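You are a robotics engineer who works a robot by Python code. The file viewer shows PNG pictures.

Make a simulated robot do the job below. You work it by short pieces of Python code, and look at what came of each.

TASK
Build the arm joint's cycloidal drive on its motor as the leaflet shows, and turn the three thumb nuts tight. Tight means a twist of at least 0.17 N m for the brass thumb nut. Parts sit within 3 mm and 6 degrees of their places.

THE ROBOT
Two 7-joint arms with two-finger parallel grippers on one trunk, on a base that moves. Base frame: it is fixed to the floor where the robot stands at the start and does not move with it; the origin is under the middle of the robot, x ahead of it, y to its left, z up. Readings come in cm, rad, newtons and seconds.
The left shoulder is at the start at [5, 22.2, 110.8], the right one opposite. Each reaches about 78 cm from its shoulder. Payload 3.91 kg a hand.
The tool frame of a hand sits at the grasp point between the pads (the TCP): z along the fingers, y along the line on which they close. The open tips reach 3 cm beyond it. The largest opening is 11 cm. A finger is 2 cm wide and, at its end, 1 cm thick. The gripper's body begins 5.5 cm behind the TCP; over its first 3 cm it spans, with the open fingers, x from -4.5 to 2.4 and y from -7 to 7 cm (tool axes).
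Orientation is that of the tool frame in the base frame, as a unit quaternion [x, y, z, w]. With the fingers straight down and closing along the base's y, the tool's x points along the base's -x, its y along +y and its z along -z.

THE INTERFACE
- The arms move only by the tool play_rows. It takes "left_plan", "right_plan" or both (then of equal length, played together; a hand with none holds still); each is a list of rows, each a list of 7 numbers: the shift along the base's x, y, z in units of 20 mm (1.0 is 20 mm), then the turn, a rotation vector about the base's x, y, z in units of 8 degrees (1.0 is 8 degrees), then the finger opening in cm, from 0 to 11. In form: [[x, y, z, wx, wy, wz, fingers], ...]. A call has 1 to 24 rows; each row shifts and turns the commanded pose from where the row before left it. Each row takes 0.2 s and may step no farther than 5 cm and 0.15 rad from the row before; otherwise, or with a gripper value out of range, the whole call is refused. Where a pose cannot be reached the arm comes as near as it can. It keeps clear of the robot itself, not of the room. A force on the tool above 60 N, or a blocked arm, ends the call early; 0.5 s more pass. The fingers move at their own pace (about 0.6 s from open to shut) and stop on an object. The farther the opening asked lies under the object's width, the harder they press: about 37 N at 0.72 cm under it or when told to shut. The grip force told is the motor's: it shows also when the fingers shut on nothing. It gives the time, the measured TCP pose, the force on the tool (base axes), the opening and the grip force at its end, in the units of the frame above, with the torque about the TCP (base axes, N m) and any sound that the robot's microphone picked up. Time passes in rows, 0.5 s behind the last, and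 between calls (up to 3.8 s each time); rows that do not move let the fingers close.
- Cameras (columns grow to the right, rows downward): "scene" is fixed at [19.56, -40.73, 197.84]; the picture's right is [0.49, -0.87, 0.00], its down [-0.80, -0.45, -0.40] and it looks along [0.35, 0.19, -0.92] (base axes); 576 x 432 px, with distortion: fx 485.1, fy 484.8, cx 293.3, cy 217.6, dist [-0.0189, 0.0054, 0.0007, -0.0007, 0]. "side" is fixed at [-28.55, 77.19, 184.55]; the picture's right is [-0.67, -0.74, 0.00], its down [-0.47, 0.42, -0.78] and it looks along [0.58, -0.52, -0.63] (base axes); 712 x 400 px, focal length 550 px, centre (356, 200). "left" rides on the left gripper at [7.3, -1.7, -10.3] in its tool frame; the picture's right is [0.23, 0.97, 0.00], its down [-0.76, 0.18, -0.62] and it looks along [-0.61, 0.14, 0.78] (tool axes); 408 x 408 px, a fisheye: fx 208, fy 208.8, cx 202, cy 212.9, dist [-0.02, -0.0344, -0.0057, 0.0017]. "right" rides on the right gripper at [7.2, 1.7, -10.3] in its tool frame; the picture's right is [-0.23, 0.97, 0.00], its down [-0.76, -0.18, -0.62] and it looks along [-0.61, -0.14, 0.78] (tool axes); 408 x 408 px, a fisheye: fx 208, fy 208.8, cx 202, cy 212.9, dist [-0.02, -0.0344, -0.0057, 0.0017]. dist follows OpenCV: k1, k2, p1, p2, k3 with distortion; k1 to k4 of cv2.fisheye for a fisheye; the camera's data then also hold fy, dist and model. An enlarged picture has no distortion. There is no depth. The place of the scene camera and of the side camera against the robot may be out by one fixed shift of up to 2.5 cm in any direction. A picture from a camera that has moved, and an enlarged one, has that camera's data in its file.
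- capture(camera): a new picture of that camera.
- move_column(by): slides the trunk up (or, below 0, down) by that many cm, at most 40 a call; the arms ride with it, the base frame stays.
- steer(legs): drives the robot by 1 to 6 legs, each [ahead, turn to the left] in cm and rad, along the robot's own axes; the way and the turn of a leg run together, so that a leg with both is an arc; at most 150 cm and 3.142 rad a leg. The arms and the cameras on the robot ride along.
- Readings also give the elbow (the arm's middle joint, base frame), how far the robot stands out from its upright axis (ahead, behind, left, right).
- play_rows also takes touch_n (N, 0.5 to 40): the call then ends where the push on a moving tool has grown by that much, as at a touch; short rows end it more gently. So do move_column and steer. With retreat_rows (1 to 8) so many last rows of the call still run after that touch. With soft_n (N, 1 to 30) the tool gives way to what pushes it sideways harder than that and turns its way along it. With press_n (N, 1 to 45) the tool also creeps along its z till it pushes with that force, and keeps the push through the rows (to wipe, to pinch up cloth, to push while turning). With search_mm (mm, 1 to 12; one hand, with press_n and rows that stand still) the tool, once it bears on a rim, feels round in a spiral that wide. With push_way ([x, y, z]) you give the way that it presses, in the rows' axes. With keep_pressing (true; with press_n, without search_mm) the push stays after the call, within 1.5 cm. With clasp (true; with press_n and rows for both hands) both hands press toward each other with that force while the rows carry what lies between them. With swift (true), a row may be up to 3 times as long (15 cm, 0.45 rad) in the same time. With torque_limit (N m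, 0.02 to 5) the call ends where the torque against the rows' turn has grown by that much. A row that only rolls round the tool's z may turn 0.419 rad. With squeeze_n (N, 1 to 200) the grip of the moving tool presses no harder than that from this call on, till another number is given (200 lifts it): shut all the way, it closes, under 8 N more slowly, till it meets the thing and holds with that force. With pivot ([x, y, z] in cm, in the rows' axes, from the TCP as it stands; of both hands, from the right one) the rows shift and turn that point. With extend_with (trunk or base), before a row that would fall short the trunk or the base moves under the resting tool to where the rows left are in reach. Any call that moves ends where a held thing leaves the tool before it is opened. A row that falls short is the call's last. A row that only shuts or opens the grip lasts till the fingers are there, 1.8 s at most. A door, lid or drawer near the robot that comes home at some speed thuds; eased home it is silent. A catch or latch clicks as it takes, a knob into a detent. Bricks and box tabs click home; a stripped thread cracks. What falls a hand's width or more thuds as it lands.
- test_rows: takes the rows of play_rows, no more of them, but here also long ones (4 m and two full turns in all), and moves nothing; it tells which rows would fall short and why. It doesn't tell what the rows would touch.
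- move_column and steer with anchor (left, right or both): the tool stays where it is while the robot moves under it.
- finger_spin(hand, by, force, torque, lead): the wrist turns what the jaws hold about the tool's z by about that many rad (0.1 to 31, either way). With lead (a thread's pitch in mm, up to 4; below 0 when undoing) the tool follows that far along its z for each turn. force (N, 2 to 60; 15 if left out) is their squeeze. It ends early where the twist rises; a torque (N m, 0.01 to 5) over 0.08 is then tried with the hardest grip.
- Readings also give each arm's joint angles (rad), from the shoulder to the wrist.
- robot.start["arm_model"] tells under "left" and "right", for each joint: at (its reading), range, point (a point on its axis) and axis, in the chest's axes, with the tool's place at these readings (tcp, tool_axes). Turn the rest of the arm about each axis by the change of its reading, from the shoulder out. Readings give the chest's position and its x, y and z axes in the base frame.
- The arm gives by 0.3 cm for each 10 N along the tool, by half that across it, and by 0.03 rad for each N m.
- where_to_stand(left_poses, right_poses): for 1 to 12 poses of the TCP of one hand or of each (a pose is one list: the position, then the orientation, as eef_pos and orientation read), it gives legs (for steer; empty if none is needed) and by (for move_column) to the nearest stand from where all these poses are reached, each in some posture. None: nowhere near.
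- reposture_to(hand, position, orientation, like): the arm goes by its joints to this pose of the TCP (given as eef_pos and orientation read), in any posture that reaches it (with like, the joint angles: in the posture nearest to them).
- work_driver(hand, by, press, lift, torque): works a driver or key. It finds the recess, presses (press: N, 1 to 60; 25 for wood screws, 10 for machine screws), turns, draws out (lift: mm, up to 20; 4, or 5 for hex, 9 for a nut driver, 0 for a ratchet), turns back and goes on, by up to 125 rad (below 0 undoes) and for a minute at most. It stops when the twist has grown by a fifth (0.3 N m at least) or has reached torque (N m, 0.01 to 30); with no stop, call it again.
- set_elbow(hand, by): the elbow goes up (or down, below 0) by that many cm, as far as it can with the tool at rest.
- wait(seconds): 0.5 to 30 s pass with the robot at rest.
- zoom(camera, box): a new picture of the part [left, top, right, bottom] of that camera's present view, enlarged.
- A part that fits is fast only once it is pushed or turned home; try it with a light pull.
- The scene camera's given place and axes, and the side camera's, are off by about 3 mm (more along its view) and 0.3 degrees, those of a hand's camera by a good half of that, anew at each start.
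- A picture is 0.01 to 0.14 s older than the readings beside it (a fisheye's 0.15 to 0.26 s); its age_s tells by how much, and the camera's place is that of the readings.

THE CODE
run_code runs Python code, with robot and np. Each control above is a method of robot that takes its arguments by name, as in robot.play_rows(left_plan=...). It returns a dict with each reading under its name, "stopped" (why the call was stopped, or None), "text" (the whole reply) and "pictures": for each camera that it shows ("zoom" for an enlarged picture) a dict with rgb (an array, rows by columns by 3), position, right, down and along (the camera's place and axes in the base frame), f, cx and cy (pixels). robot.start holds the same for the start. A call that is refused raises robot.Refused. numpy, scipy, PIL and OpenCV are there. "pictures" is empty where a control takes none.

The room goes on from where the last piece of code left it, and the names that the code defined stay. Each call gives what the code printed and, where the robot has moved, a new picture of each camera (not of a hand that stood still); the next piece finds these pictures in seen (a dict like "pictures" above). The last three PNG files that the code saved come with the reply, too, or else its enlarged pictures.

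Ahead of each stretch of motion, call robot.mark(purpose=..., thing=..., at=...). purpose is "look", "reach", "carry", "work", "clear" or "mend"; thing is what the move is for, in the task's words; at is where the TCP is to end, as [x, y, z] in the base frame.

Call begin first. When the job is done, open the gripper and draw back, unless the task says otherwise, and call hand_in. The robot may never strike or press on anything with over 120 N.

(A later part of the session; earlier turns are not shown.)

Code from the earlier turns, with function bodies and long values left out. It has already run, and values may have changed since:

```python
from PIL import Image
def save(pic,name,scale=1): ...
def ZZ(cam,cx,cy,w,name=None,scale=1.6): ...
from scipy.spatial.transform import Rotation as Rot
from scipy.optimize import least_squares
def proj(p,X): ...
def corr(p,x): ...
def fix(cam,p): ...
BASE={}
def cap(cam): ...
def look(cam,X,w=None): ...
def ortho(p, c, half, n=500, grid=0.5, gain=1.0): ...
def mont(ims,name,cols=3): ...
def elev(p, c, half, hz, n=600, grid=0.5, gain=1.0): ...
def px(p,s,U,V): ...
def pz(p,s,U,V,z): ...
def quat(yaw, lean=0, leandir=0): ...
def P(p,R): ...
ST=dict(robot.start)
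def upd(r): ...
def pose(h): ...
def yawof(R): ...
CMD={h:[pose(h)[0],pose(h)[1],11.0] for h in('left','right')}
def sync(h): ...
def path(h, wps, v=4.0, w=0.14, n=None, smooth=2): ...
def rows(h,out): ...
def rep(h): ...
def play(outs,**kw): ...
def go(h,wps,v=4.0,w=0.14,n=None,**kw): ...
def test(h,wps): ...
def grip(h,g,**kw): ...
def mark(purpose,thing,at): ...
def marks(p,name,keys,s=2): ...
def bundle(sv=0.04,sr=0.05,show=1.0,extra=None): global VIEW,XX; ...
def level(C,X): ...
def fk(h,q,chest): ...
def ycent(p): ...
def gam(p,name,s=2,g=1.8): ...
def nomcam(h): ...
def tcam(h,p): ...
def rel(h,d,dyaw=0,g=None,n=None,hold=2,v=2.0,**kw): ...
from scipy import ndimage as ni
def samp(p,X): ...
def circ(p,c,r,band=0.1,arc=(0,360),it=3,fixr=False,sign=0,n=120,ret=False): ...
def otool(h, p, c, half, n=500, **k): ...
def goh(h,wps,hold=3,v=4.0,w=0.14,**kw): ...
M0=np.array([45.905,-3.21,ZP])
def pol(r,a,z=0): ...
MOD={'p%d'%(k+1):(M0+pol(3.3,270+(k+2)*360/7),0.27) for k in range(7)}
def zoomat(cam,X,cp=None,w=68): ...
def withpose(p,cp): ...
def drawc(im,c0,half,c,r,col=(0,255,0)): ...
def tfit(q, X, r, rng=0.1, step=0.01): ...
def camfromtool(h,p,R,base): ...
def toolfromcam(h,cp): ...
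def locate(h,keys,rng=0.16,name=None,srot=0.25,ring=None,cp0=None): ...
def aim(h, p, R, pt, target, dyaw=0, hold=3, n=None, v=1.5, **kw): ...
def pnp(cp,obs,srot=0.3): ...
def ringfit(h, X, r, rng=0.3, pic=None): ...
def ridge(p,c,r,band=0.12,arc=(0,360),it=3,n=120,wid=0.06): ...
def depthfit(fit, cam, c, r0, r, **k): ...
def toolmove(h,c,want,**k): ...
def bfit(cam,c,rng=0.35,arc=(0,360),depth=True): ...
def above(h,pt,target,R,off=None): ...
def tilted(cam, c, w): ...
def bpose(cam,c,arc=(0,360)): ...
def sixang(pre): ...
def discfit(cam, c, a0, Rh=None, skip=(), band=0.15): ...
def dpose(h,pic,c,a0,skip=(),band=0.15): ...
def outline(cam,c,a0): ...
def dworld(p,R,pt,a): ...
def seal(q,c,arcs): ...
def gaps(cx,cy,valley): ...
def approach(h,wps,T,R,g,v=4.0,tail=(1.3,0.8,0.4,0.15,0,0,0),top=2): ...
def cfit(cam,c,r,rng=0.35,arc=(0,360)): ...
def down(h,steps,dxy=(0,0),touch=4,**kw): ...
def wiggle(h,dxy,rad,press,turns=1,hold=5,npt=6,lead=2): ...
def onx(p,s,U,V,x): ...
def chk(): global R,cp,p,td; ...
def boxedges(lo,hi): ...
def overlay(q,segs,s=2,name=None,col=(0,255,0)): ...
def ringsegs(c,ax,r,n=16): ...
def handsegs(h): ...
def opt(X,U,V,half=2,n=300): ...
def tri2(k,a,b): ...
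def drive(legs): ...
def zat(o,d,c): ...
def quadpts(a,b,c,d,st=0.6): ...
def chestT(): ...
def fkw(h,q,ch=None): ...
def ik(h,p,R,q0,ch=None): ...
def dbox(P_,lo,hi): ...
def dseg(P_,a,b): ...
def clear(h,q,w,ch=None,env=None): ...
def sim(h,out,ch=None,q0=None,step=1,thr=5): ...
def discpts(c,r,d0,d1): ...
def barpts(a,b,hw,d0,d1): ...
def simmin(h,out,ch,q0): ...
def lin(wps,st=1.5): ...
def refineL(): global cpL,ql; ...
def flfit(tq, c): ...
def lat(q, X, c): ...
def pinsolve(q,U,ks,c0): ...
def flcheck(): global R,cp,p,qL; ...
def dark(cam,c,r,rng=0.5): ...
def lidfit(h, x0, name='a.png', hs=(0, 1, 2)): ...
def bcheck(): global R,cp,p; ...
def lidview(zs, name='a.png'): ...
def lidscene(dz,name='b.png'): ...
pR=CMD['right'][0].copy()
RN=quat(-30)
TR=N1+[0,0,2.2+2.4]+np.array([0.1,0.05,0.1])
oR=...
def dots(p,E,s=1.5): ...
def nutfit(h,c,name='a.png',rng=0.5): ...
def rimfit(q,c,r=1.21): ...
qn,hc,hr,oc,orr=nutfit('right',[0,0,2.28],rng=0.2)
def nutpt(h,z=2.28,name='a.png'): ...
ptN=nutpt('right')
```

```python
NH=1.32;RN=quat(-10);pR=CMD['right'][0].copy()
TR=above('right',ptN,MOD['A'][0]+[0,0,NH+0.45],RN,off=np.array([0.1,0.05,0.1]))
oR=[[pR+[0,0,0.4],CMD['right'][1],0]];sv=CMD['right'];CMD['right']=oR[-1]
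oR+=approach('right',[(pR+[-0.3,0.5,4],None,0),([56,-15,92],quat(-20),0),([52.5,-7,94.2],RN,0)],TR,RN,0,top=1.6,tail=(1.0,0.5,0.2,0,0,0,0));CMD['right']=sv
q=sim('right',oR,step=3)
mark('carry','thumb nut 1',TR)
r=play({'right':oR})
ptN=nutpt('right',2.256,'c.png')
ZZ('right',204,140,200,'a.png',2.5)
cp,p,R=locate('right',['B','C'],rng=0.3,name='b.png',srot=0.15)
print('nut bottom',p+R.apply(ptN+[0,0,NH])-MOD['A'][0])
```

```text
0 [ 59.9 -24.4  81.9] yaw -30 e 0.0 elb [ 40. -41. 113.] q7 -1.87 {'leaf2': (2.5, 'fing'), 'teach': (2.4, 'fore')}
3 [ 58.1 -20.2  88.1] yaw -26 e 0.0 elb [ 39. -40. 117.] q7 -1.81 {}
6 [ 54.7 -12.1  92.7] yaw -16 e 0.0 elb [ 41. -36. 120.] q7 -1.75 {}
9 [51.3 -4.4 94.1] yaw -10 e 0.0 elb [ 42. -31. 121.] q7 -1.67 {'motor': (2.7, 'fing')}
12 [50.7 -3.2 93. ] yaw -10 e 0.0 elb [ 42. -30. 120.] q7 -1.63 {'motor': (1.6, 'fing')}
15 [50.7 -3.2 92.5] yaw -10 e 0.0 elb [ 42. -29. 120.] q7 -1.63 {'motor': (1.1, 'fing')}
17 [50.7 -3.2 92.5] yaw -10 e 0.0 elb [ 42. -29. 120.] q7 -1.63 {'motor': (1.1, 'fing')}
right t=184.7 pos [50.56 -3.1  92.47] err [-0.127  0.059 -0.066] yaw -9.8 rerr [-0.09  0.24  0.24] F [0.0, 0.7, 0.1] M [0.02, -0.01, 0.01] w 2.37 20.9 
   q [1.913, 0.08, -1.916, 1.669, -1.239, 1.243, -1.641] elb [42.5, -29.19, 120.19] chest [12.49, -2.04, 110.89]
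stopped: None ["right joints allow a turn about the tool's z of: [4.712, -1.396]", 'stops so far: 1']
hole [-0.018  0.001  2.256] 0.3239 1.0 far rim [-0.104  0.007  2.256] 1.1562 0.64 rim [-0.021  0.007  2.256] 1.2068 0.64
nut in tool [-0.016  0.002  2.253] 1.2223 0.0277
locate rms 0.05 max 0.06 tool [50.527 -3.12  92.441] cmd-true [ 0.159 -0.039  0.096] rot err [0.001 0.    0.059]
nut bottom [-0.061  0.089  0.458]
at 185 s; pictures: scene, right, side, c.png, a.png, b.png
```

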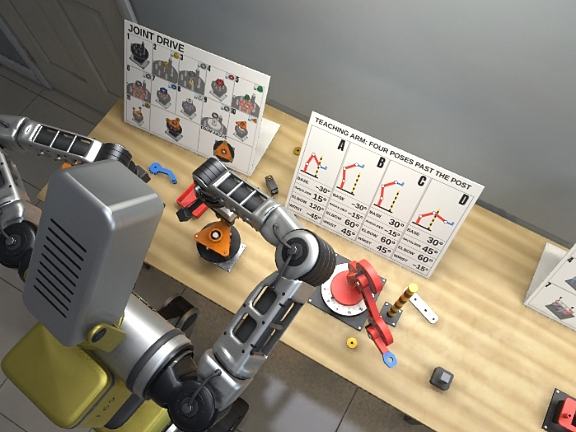

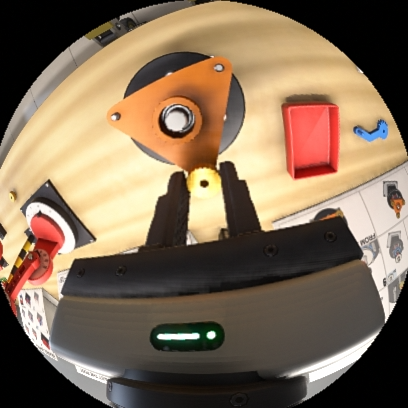

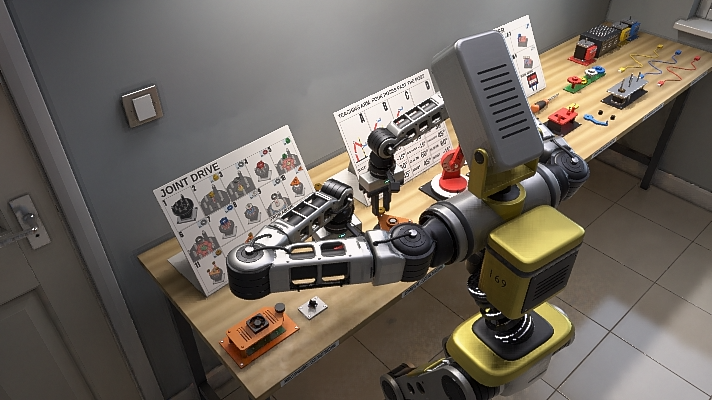

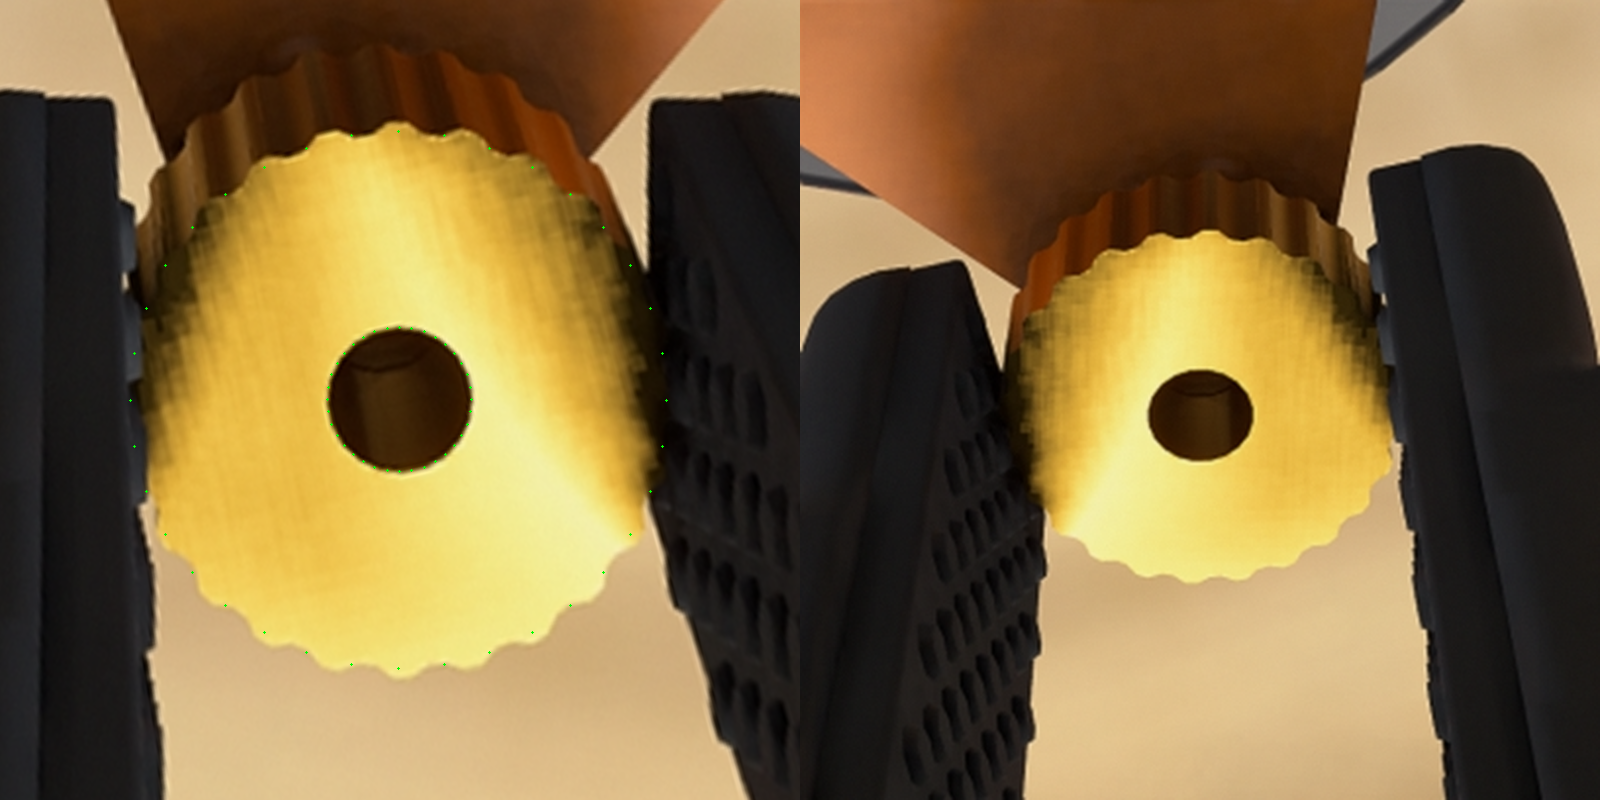

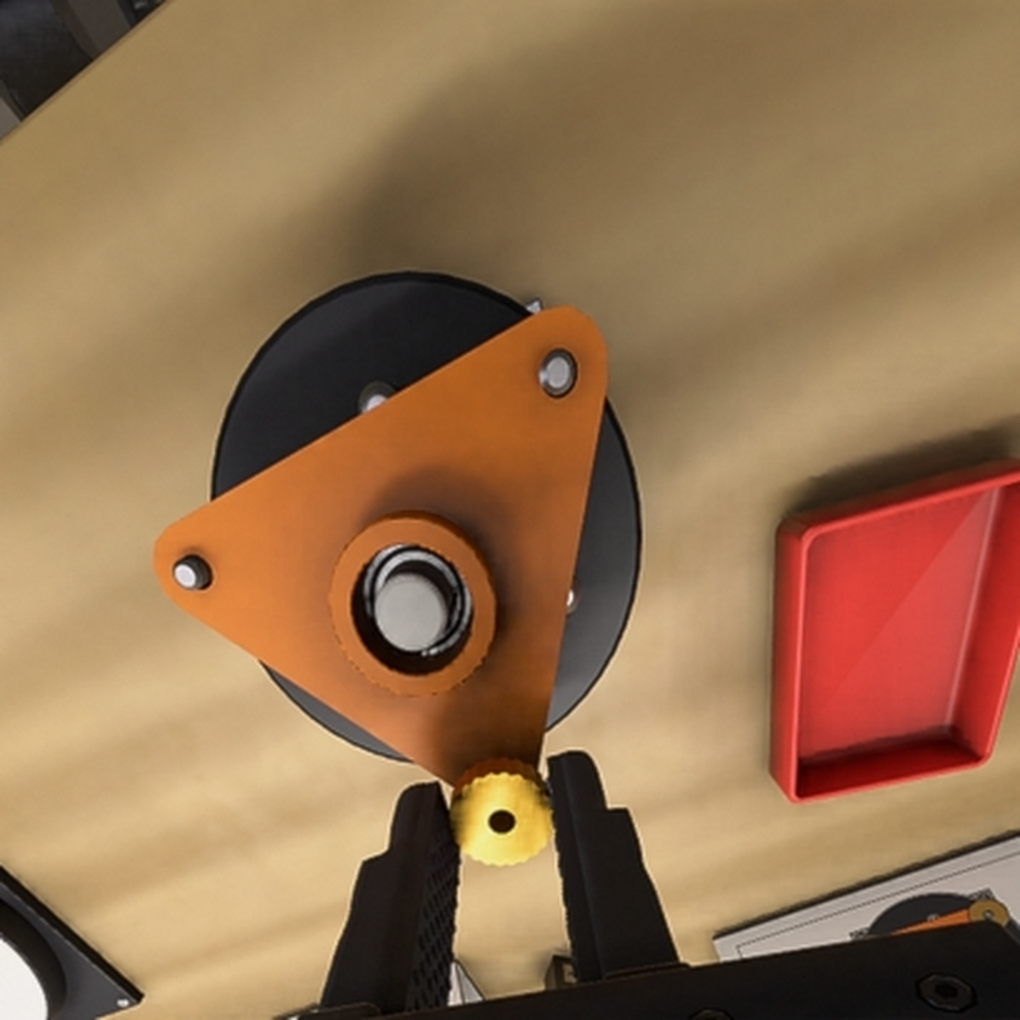

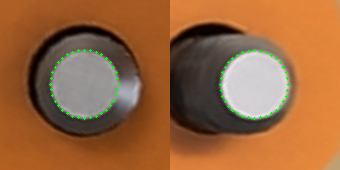

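```python
cap('left');cpL=camfromtool('left',CMD['left'][0]+[0.1,0.05,0.05],CMD['left'][1],BASE['left'])
ql=zoomat('left',M0+[0,0,1.5],cpL,68)
# coarse: known shift from the last look, then refine on B and C
cpL=corr(cpL,np.r_[0.25,0.17,0,0,0,0])
def refineL2(keys,rng=0.15):
    global cpL,ql
    cap('left');ob=[];ims=[]
    for k in keys:
        X,r_=MOD[k];z_=zoomat('left',X,cpL,68);q=withpose(z_,cpL);c,s=tfit(q,X,r_,rng);ob.append((X,z_,*proj(q,c)[0]));ims.append(drawc(ortho(q,X,0.5,200,grid=0),X,0.5,c,r_))
    cpL,x,e=pnp(cpL,ob,0.1);print('L rms',e.std(),x);return ims
ims=refineL2('BC')
q=withpose(zoomat('left',MOD['A'][0]+[0,0,1],cpL,68),cpL);ims.append(elev(q,MOD['A'][0]+[0,0,0.8],2,1.5,800,grid=0.25,gain=1.4))
qs=look('scene',MOD['A'][0]+[0,0,1],60)
mont(ims[:2],'b.png');mont([ims[2],elev(qs,MOD['A'][0]+[0,0,0.8],2,1.5,800,grid=0.25)],'a.png');save(qs,'c.png',1.5)
qq=withpose(zoomat('right',M0+[0,0,2.3],cp),cp);print('bore',circ(qq,M0+[0,0,2.3],1.266,0.08)[0]-M0,circ(qq,M0+[0,0,2.3],1.266,0.08)[1:])
```

```text
L rms 0.44398565681102015 [ 0.108 -0.332 -0.231 -0.001  0.     0.001]
bore [0.035 0.02  2.3  ] (1.2476, 0.83)
at 185 s; pictures: b.png, a.png, c.png
```

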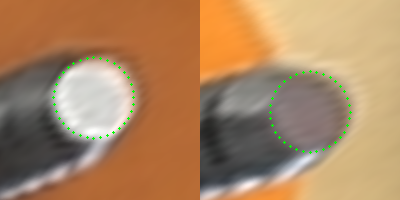

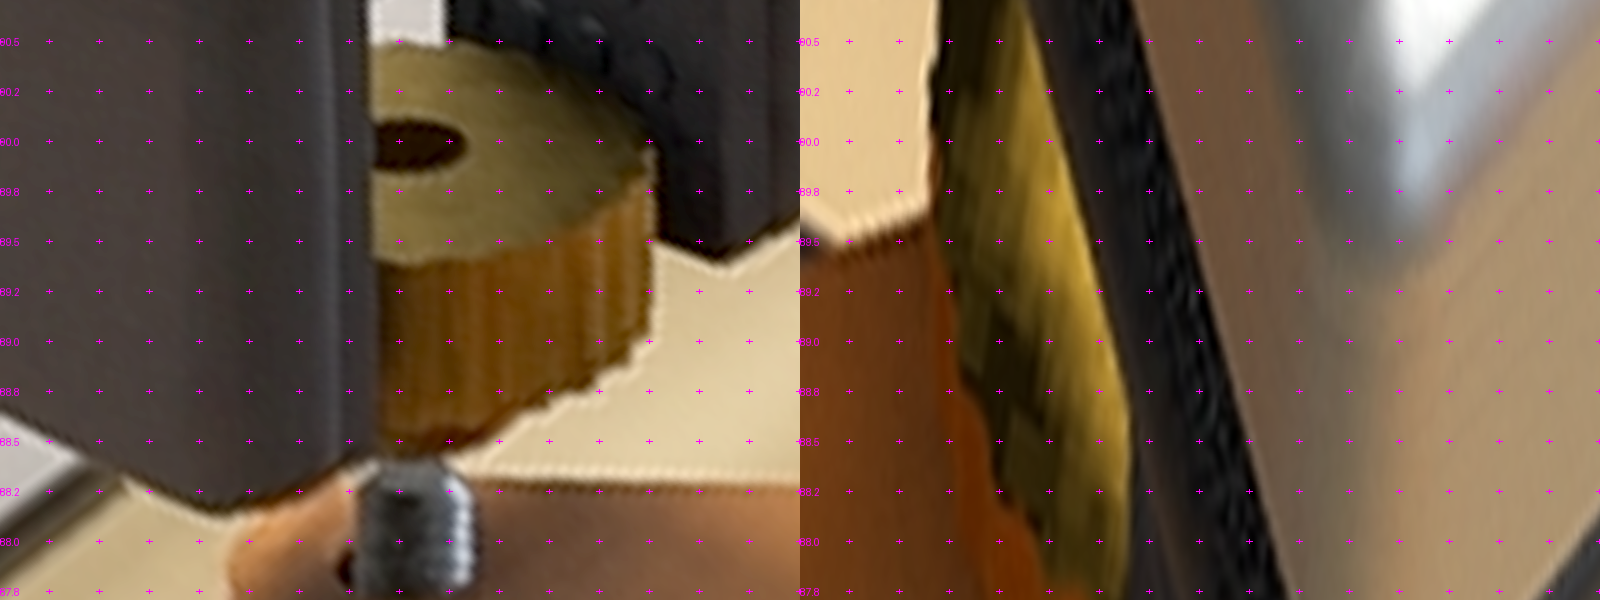

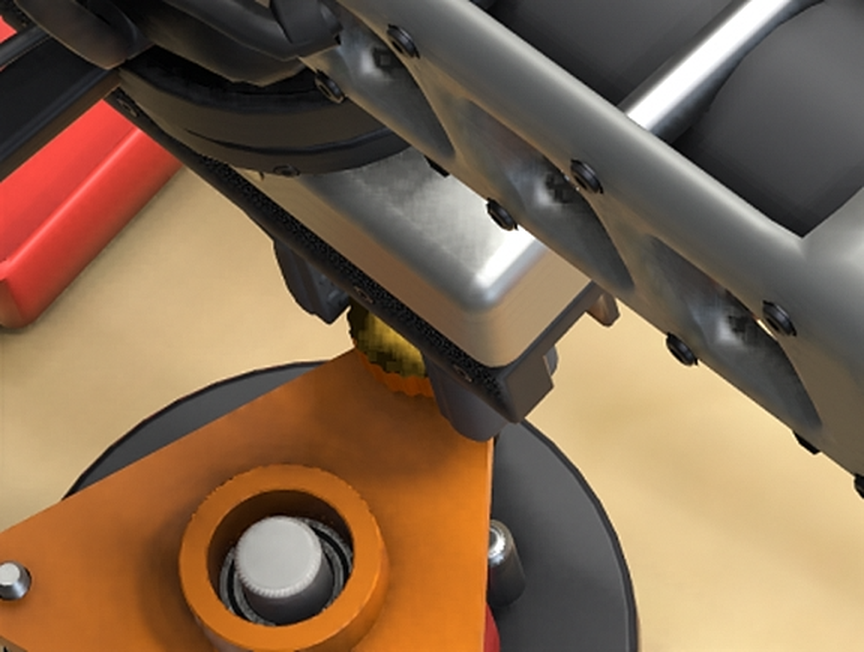

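```python
r=rel('right',[0.03,-0.11,-0.28],n=2,hold=3)
def nutcheck(h,stud,keys,side=True):
    global cp,p,R
    cp,p,R=locate(h,keys,rng=0.2,name='b.png',srot=0.15)
    d=p+R.apply(ptN+[0,0,NH])-MOD[stud][0];print('nut bottom',d)
    if side:
        q=withpose(zoomat('left',MOD[stud][0]+[0,0,1],cpL,68),cpL);mont([elev(q,MOD[stud][0]+[0,0,0.6],2,1.5,1000,grid=0.25,gain=1.4)],'a.png')
    return d
d=nutcheck('right','A','BC')
```

```text
right t=185.8 pos [50.55 -3.15 92.33] err [-0.167  0.119  0.074] yaw -9.8 rerr [-0.09  0.24  0.24] F [0.2, 0.5, 0.3] M [0.06, 0.01, 0.03] w 2.37 20.9 
   q [1.909, 0.084, -1.92, 1.674, -1.244, 1.237, -1.639] elb [42.45, -29.3, 120.18] chest [12.5, -2.03, 110.89]
stopped: None ["right joints allow a turn about the tool's z of: [4.712, -1.396]", 'stops so far: 1']
locate rms 0.02 max 0.02 tool [50.523 -3.237 92.191] cmd-true [ 0.194 -0.032  0.065] rot err [0.    0.    0.023]
nut bottom [-0.066 -0.028  0.208]
at 186 s; pictures: scene, side, b.png, a.png
```

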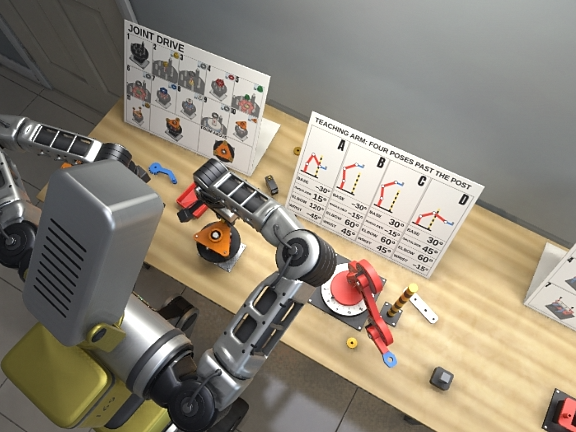

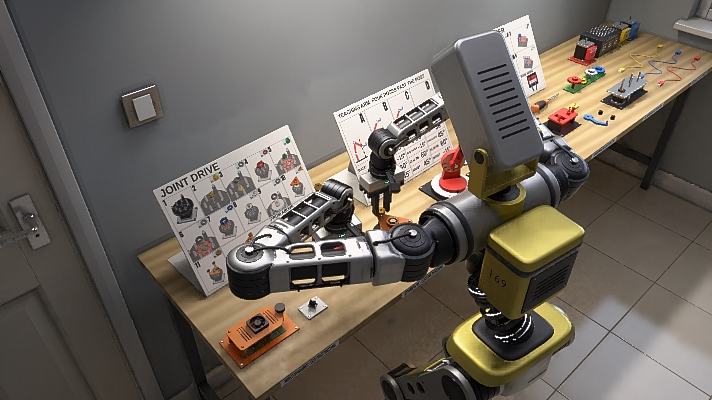

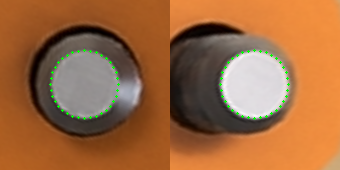

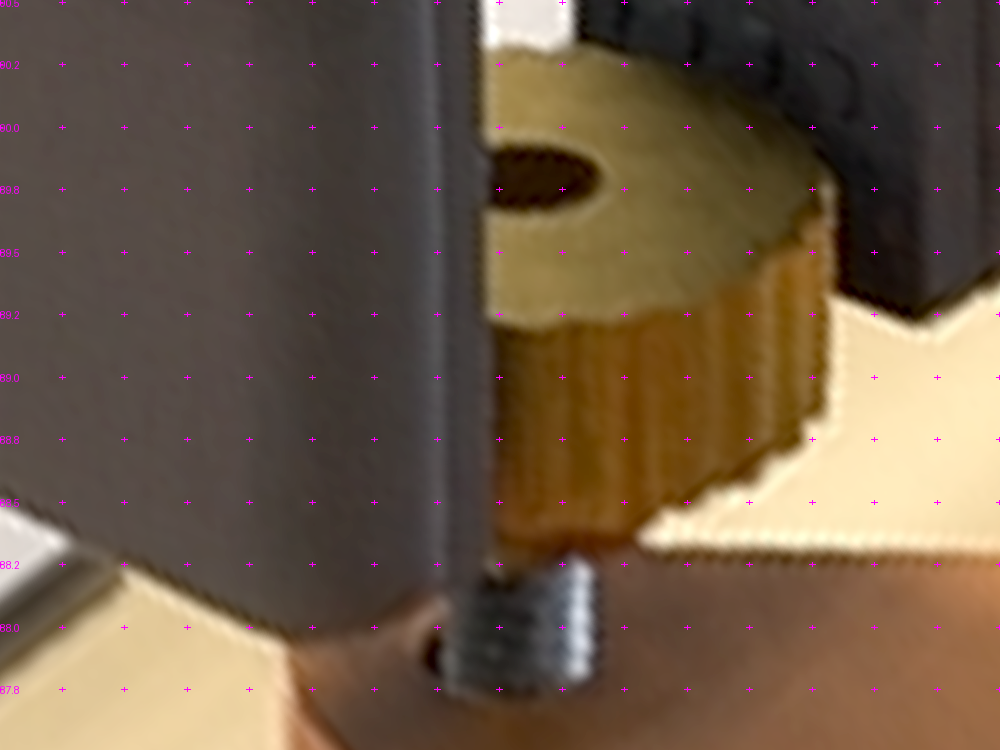

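```python
r=down('right',[0.08,0.08,0.08,0.08,0.08,0.08,0.08,0.08,0.08,0,0],dxy=(0.02,0.0),touch=3)
d=nutcheck('right','A','BC');ptN=nutpt('right',2.256,'c.png')
```

```text
right t=187.2 pos [50.54 -3.21 92.17] err [-0.197  0.059  0.634] yaw -9.8 rerr [-0.09  0.24  0.24] F [0.1, -0.1, 0.8] M [0.01, 0.02, 0.02] w 2.37 21.2 
   q [1.906, 0.08, -1.922, 1.672, -1.248, 1.236, -1.639] elb [42.24, -29.35, 120.17] chest [12.49, -2.03, 110.89]
stopped: stopped in row 4 (right hand): the force on the tool changed by as much as was asked; the commanded pose now lies on the row's line, as far along as the tool got ["right joints allow a turn about the tool's z of: [4.712, -1.396]", 'stops so far: 1', "stopped in row 4 (right hand): the force on the tool changed by as much as was asked; the commanded pose now lies on the row's line, as far along as the tool got"]
locate rms 0.06 max 0.07 tool [50.54  -3.196 92.033] cmd-true [ 0.197 -0.073  0.137] rot err [0.001 0.    0.068]
nut bottom [-0.049  0.013  0.05 ]
hole [-0.017  0.006  2.256] 0.3229 1.0 far rim [-0.065  0.005  2.256] 1.1759 0.68 rim [-0.029  0.     2.256] 1.212 0.57
nut in tool [-0.036  0.002  2.289] 1.2188 0.0275
at 187 s; pictures: scene, side, b.png, a.png, c.png
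```

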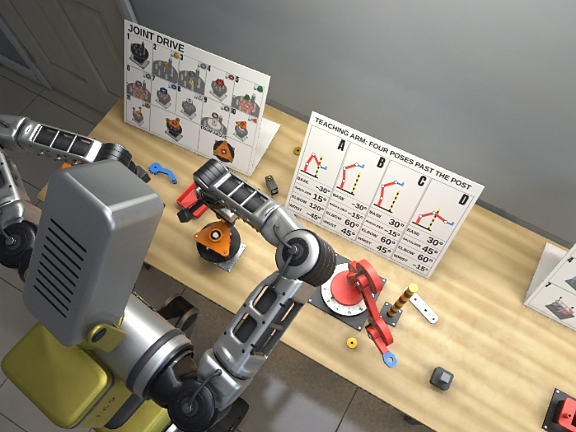

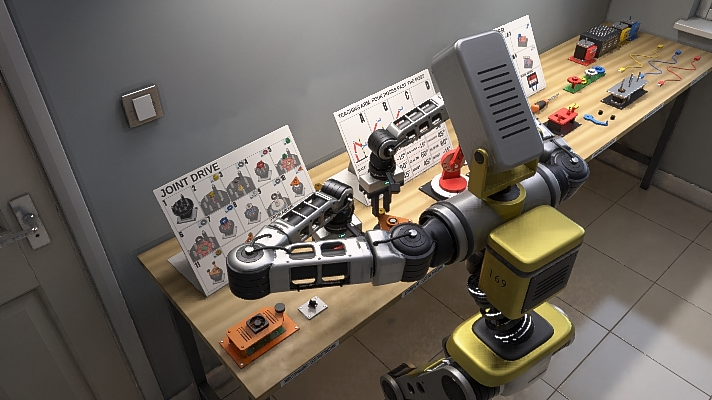

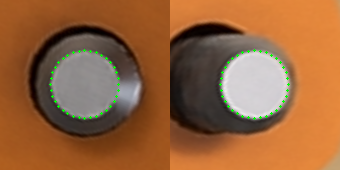

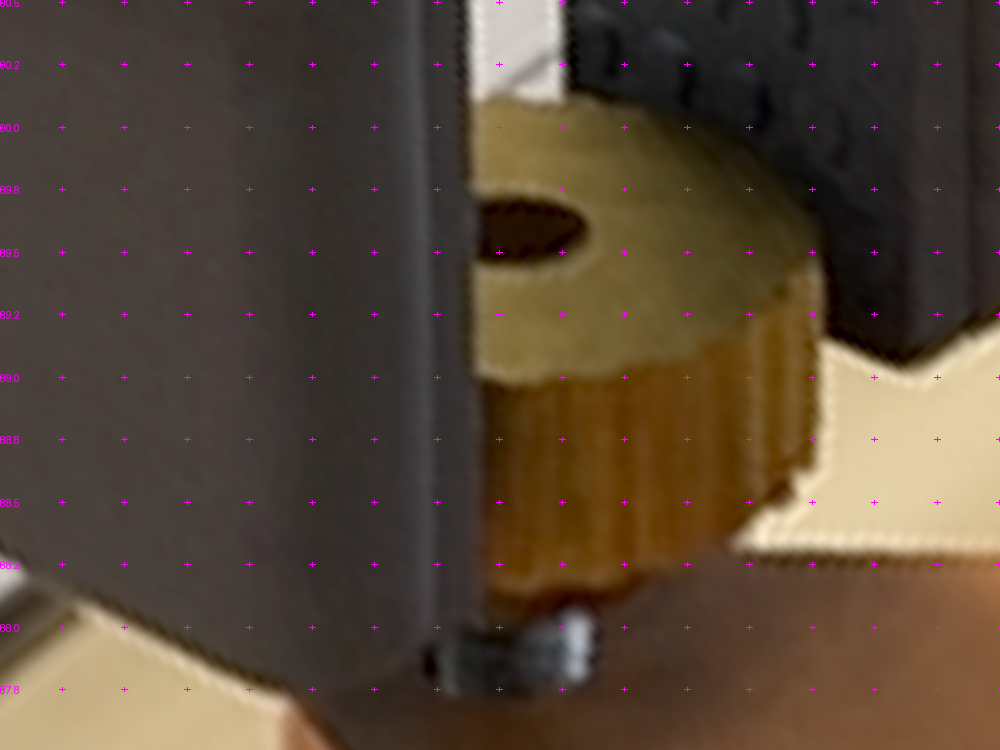

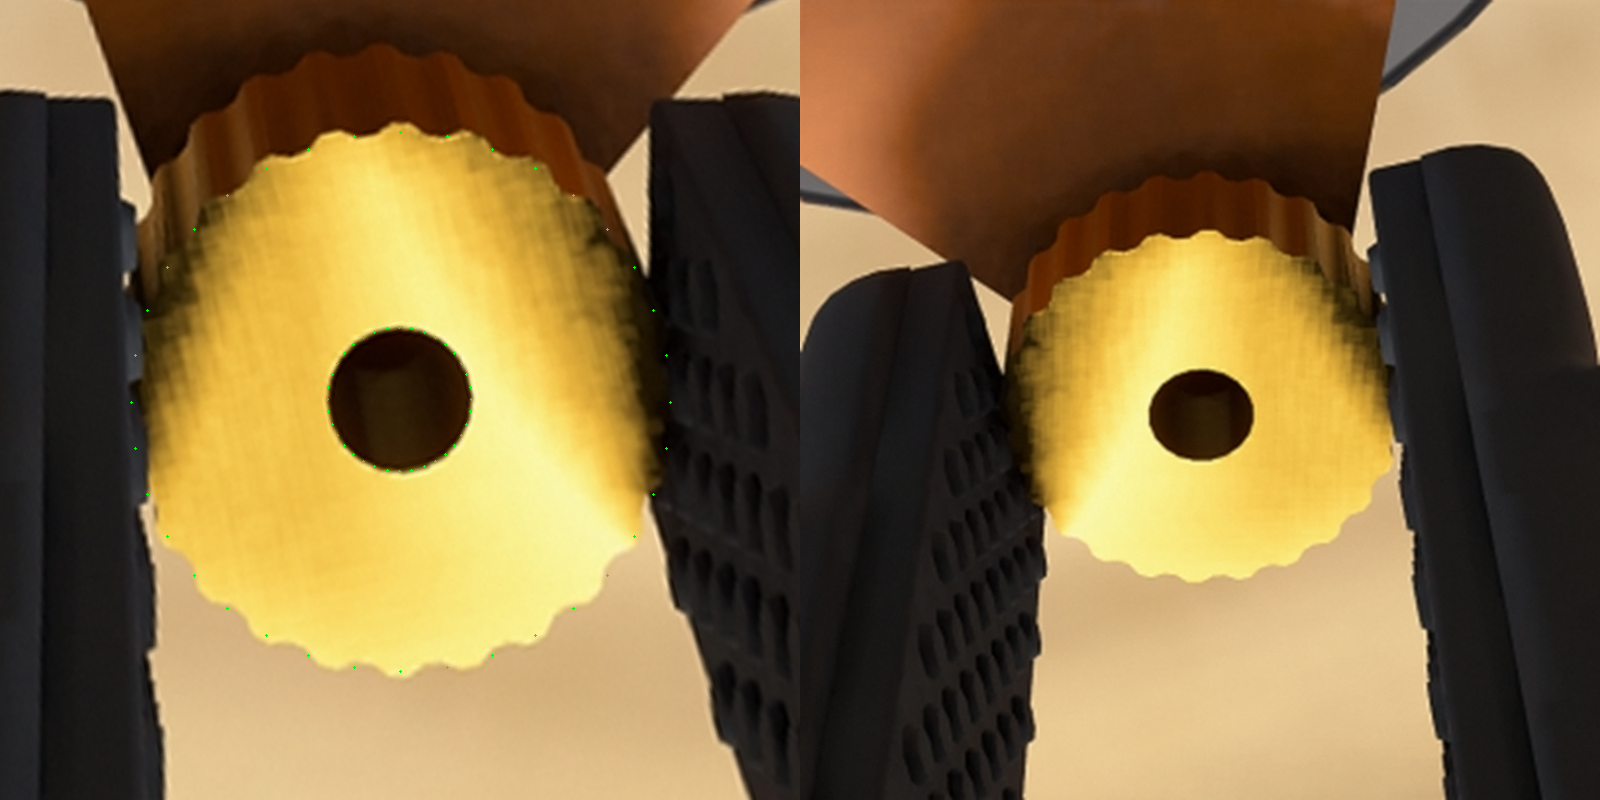

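```python
def turn(h,ang,press=3,step=0.4,hold=2,**kw):
    p0,R0,g=CMD[h];n=int(np.ceil(abs(ang)/step))+1;w=np.ones(n);w[0]=.5;w[-1]=.5;s=np.cumsum(w)/w.sum()*ang
    o=[[p0.copy(),R0*Rot.from_rotvec([0,0,a]),g] for a in s];o+=[o[-1]]*hold
    if press: kw['press_n']=press
    r=play({h:o},**kw)
    if not r['stopped']: CMD[h][0][:2]=p0[:2];CMD[h][1]=o[-1][1]
    return r
mark('work','thumb nut 1',CMD['right'][0])
r=turn('right',4.4,3,torque_limit=0.15)
print(r['text'])
q=withpose(zoomat('left',MOD['A'][0]+[0,0,1],cpL,68),cpL);mont([elev(q,MOD['A'][0]+[0,0,0.6],2,1.5,1000,grid=0.25,gain=1.4)],'a.png')
ptN=nutpt('right',2.256,'c.png')
```

```text
right t=190.4 pos [50.56 -3.17 91.95] err [-0.177  0.099 -0.22 ] yaw 97.4 rerr [-0.13 -0.5  -0.52] F [0.6, 1.1, 3.1] M [0.05, 0.02, 0.02] w 2.37 20.8 
   q [2.349, -0.222, -2.407, 1.681, -0.546, 0.787, 2.382] elb [36.63, -20.06, 129.98] chest [12.47, -2.03, 110.89]
stopped: None ["right joints allow a turn about the tool's z of: [0.698, -5.76]", 'stops so far: 1']
clock: 190.4
left_eef_pos: [44.16, 17.56, 91.13]
left_orientation: [0.103, 0.995, 0.001, 0.005]
left_force: [0.2, -0.6, -0.2]
left_mean force: [0.27, 0.06, 0.01]
left_moment: [-0.01, 0.03, 0.02]
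left_gripper_width: 3.29
left_finger_force: 0.0
left_joint angles: [1.719, 1.251, -1.768, 2.454, -1.593, 1.497, -2.007]
left_elbow: [35.49, 44.94, 112.2]
right_eef_pos: [50.56, -3.17, 91.95]
right_orientation: [0.751, -0.66, 0.004, -0.002]
right_force: [0.6, 1.1, 3.1]
right_mean force: [0.42, 1.29, 3.11]
right_moment: [0.05, 0.02, 0.02]
right_gripper_width: 2.37
right_finger_force: 20.8
right_joint angles: [2.349, -0.222, -2.407, 1.681, -0.546, 0.787, 2.382]
right_elbow: [36.63, -20.06, 129.98]
right joints allow a turn about the tool's z of: [0.698, -5.76]
trunk travel left (down, up): [-35.1, 13.1]
robot x, y, heading: [12.89, -2.24, -0.145]
stands out: [43.8, 29.3, 55.8, 29.3]
chest position: [12.47, -2.03, 110.89]
chest axes: [[0.99, -0.1412, 0.0002], [0.1412, 0.99, -0.0001], [-0.0002, 0.0001, 1.0]]
stops so far: 1
hole [-0.022 -0.     2.256] 0.3247 1.0 far rim [-0.037 -0.019  2.256] 1.2034 0.64 rim [-0.008 -0.011  2.256] 1.2165 0.63
nut in tool [-0.051 -0.006  2.306] 1.2172 0.0278
at 190 s; pictures: scene, right, side, a.png, c.png
```

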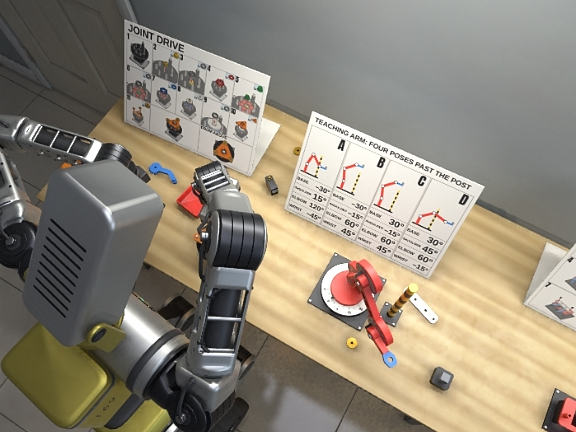

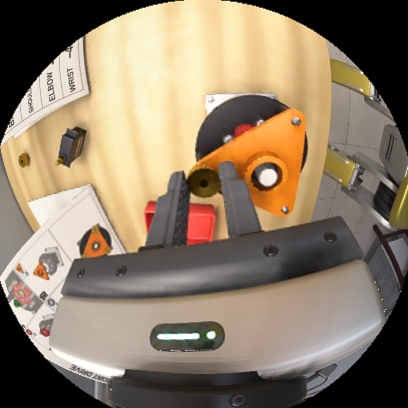

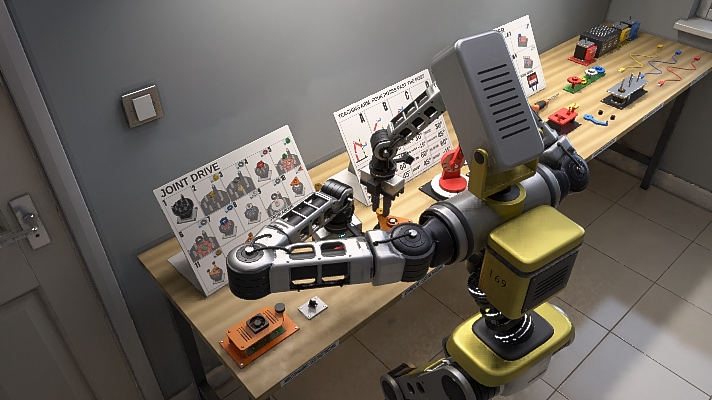

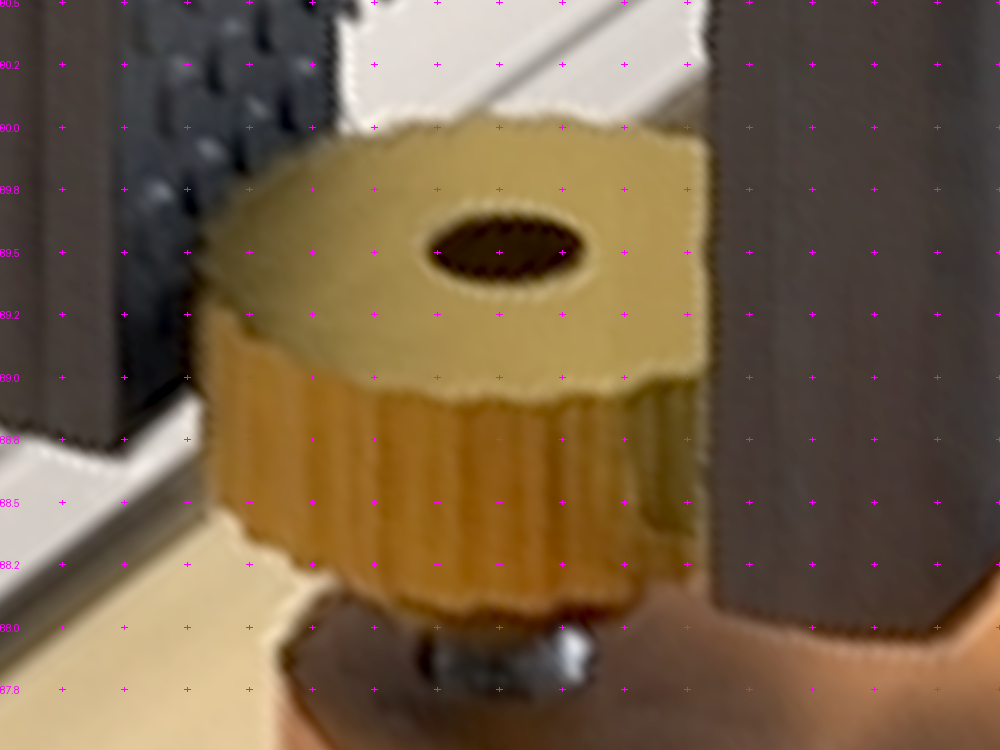

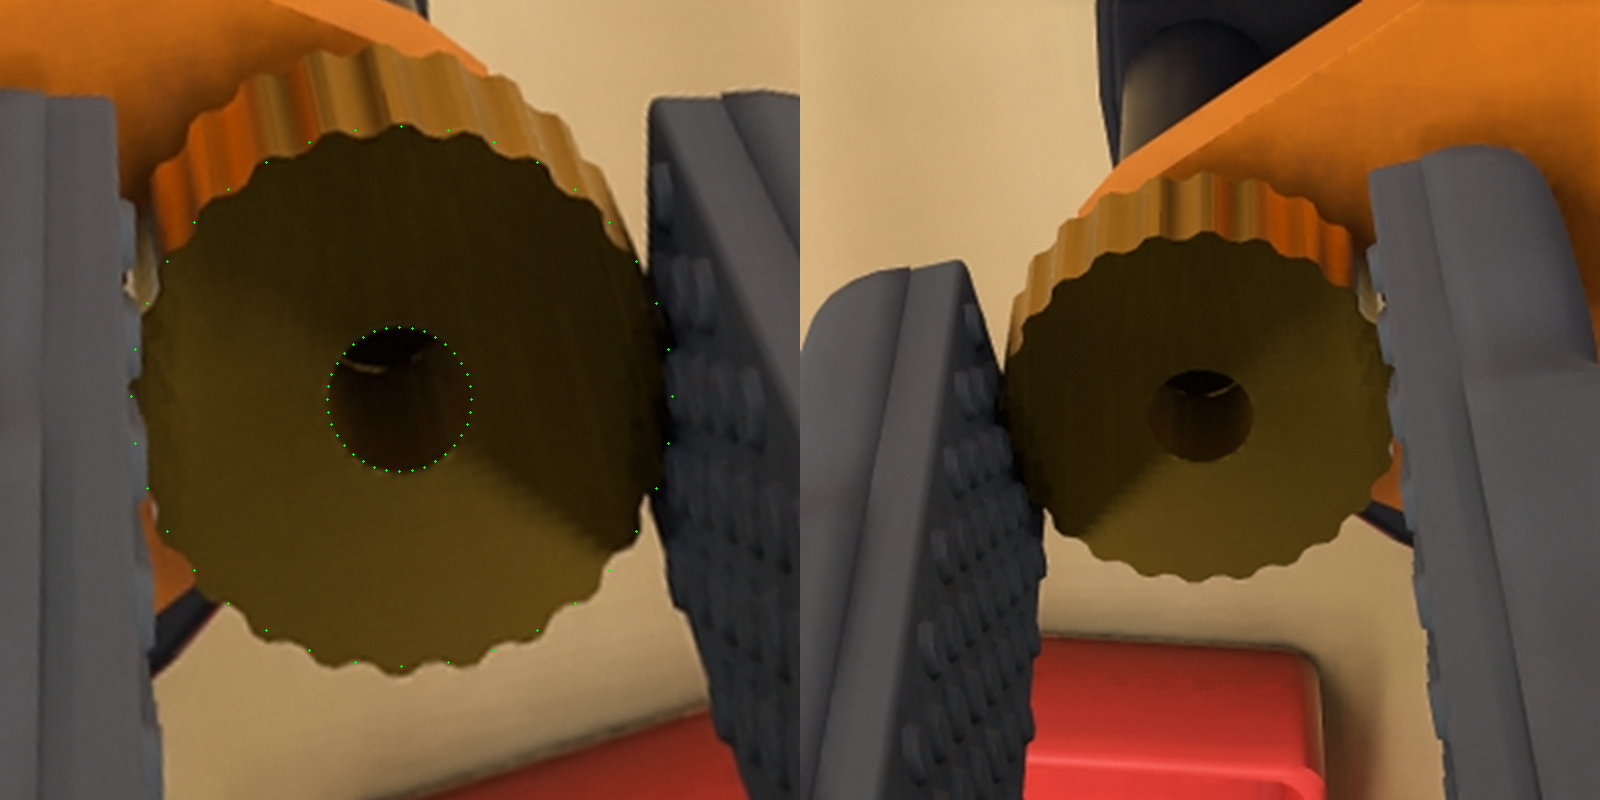

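```python
mark('work','thumb nut 1',CMD['right'][0]-[0,0,0.4])
r=upd(robot.finger_spin(hand='right',by=31,force=15,torque=0.24,lead=1.0))
print(r['text']);sync('right');CMD['right'][2]=ST['right_gripper_width']
q=withpose(zoomat('left',MOD['A'][0]+[0,0,1],cpL,68),cpL);mont([elev(q,MOD['A'][0]+[0,0,0.6],2,1.5,1000,grid=0.25,gain=1.4)],'a.png')
ZZ('right',204,170,140,'c.png',2)
```

```text
clock: 267.2
left_eef_pos: [44.18, 17.55, 91.12]
left_orientation: [0.103, 0.995, 0.001, 0.004]
left_force: [-0.3, -0.7, 0.1]
left_mean force: [0.04, 0.02, 0.0]
left_moment: [0.0, -0.02, 0.01]
left_gripper_width: 3.29
left_finger_force: 0.1
left_joint angles: [1.721, 1.251, -1.768, 2.454, -1.592, 1.499, -2.007]
left_elbow: [35.49, 44.94, 112.2]
right_eef_pos: [48.87, -2.86, 92.32]
right_orientation: [0.787, 0.617, -0.015, -0.019]
right_force: [0.1, 0.3, -0.1]
right_mean force: [0.36, -0.17, 0.1]
right_moment: [0.0, 0.1, -0.07]
right_gripper_width: 6.14
right_finger_force: 13.9
right_joint angles: [1.742, 0.131, -1.733, 1.703, -1.372, 1.408, 0.066]
right_elbow: [43.29, -30.97, 115.84]
trunk travel left (down, up): [-35.1, 13.1]
robot x, y, heading: [12.89, -2.24, -0.145]
stands out: [42.4, 29.3, 55.8, 29.3]
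chest position: [12.5, -2.04, 110.85]
chest axes: [[0.99, -0.1412, -0.0001], [0.1412, 0.99, 0.0], [0.0001, 0.0, 1.0]]
stops so far: 1
fingers rolled: 12.915
strokes: 5
stopped: the grip shut on nothing
at 268 s; pictures: scene, right, side, a.png, c.png
```

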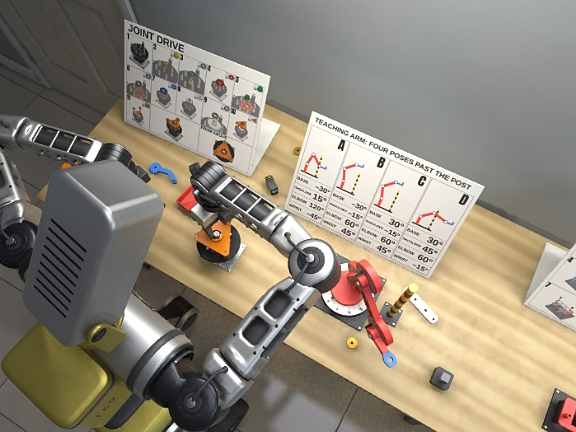

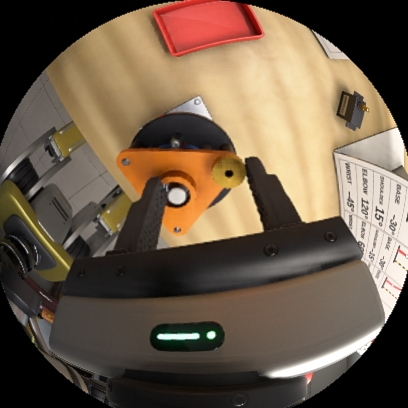

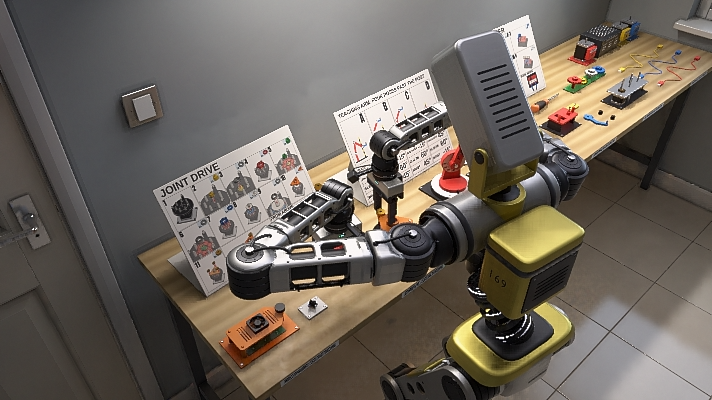

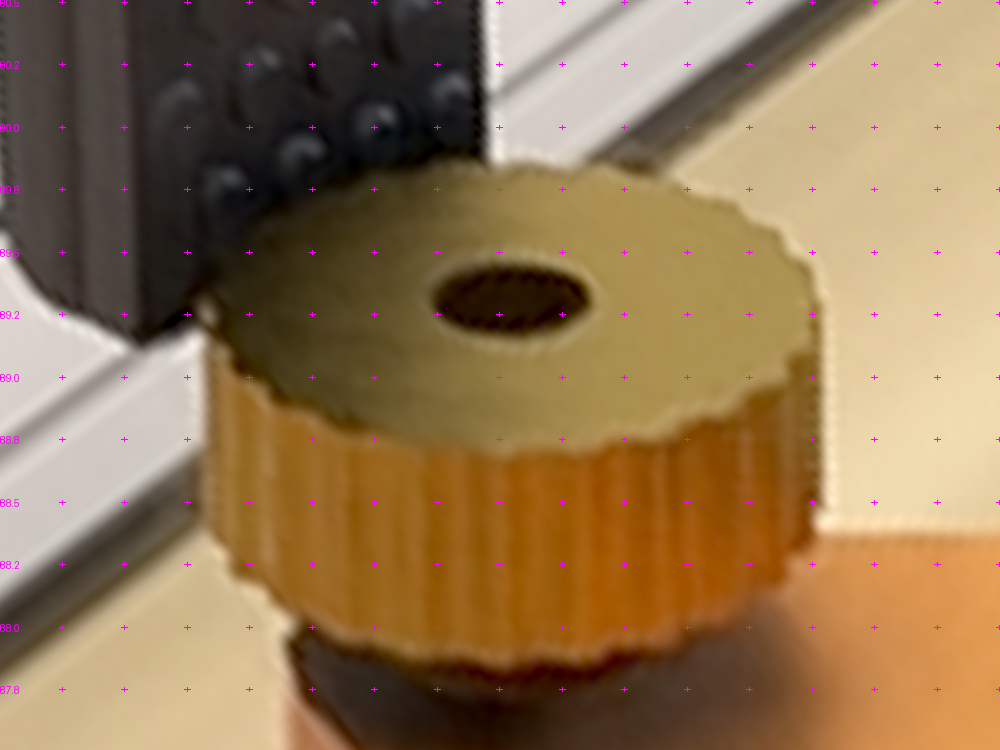

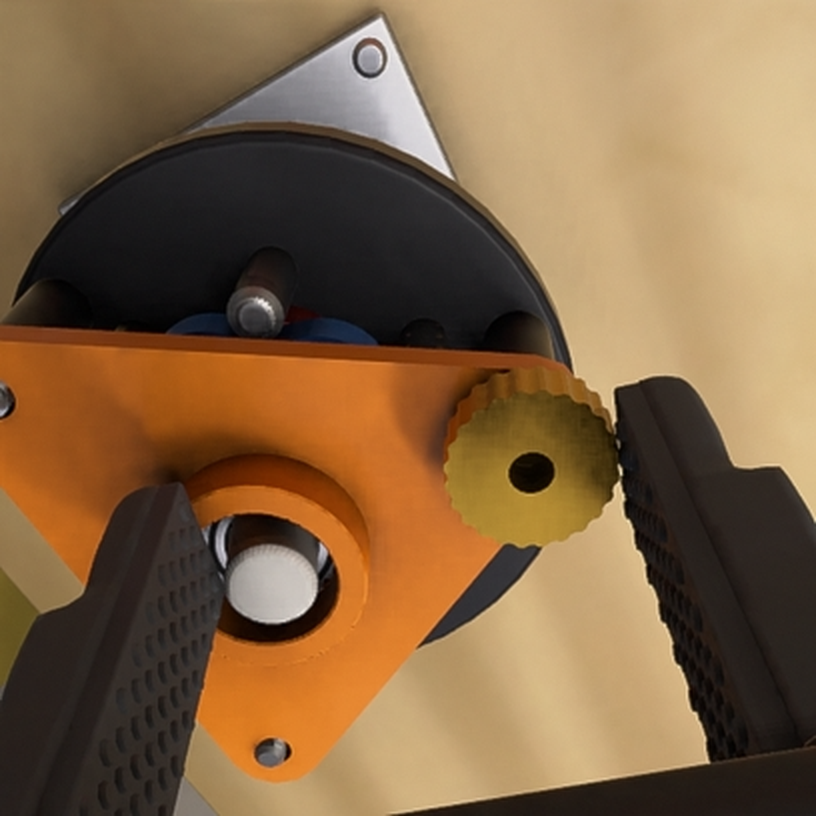

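```python
print(CMD['right'],yawof(CMD['right'][1]),np.degrees(np.arccos(-CMD['right'][1].apply([0,0,1])[2])),CMD['right'][1].apply([0,0,1]))
q=withpose(zoomat('left',M0+[1.5,0,2],cpL,68),cpL);mont([elev(q,M0+[1.5,0,2],5,3,1400,grid=0.5,gain=1.6)],'a.png')
qs=look('scene',M0+[1,0,2],60);save(qs,'b.png',2)
qs=look('side',M0+[1,0,3],80);save(qs,'c.png',2)
```

```text
[array([48.87, -2.86, 92.32]), Rotation.from_matrix(array([[ 0.239,  0.97 , -0.047],
                            [ 0.971, -0.238,  0.011],
                            [-0.   , -0.048, -0.999]])), 6.14] -103.8076019514182 2.7733458789691965 [-0.047  0.011 -0.999]
at 271 s; pictures: a.png, b.png, c.png
```

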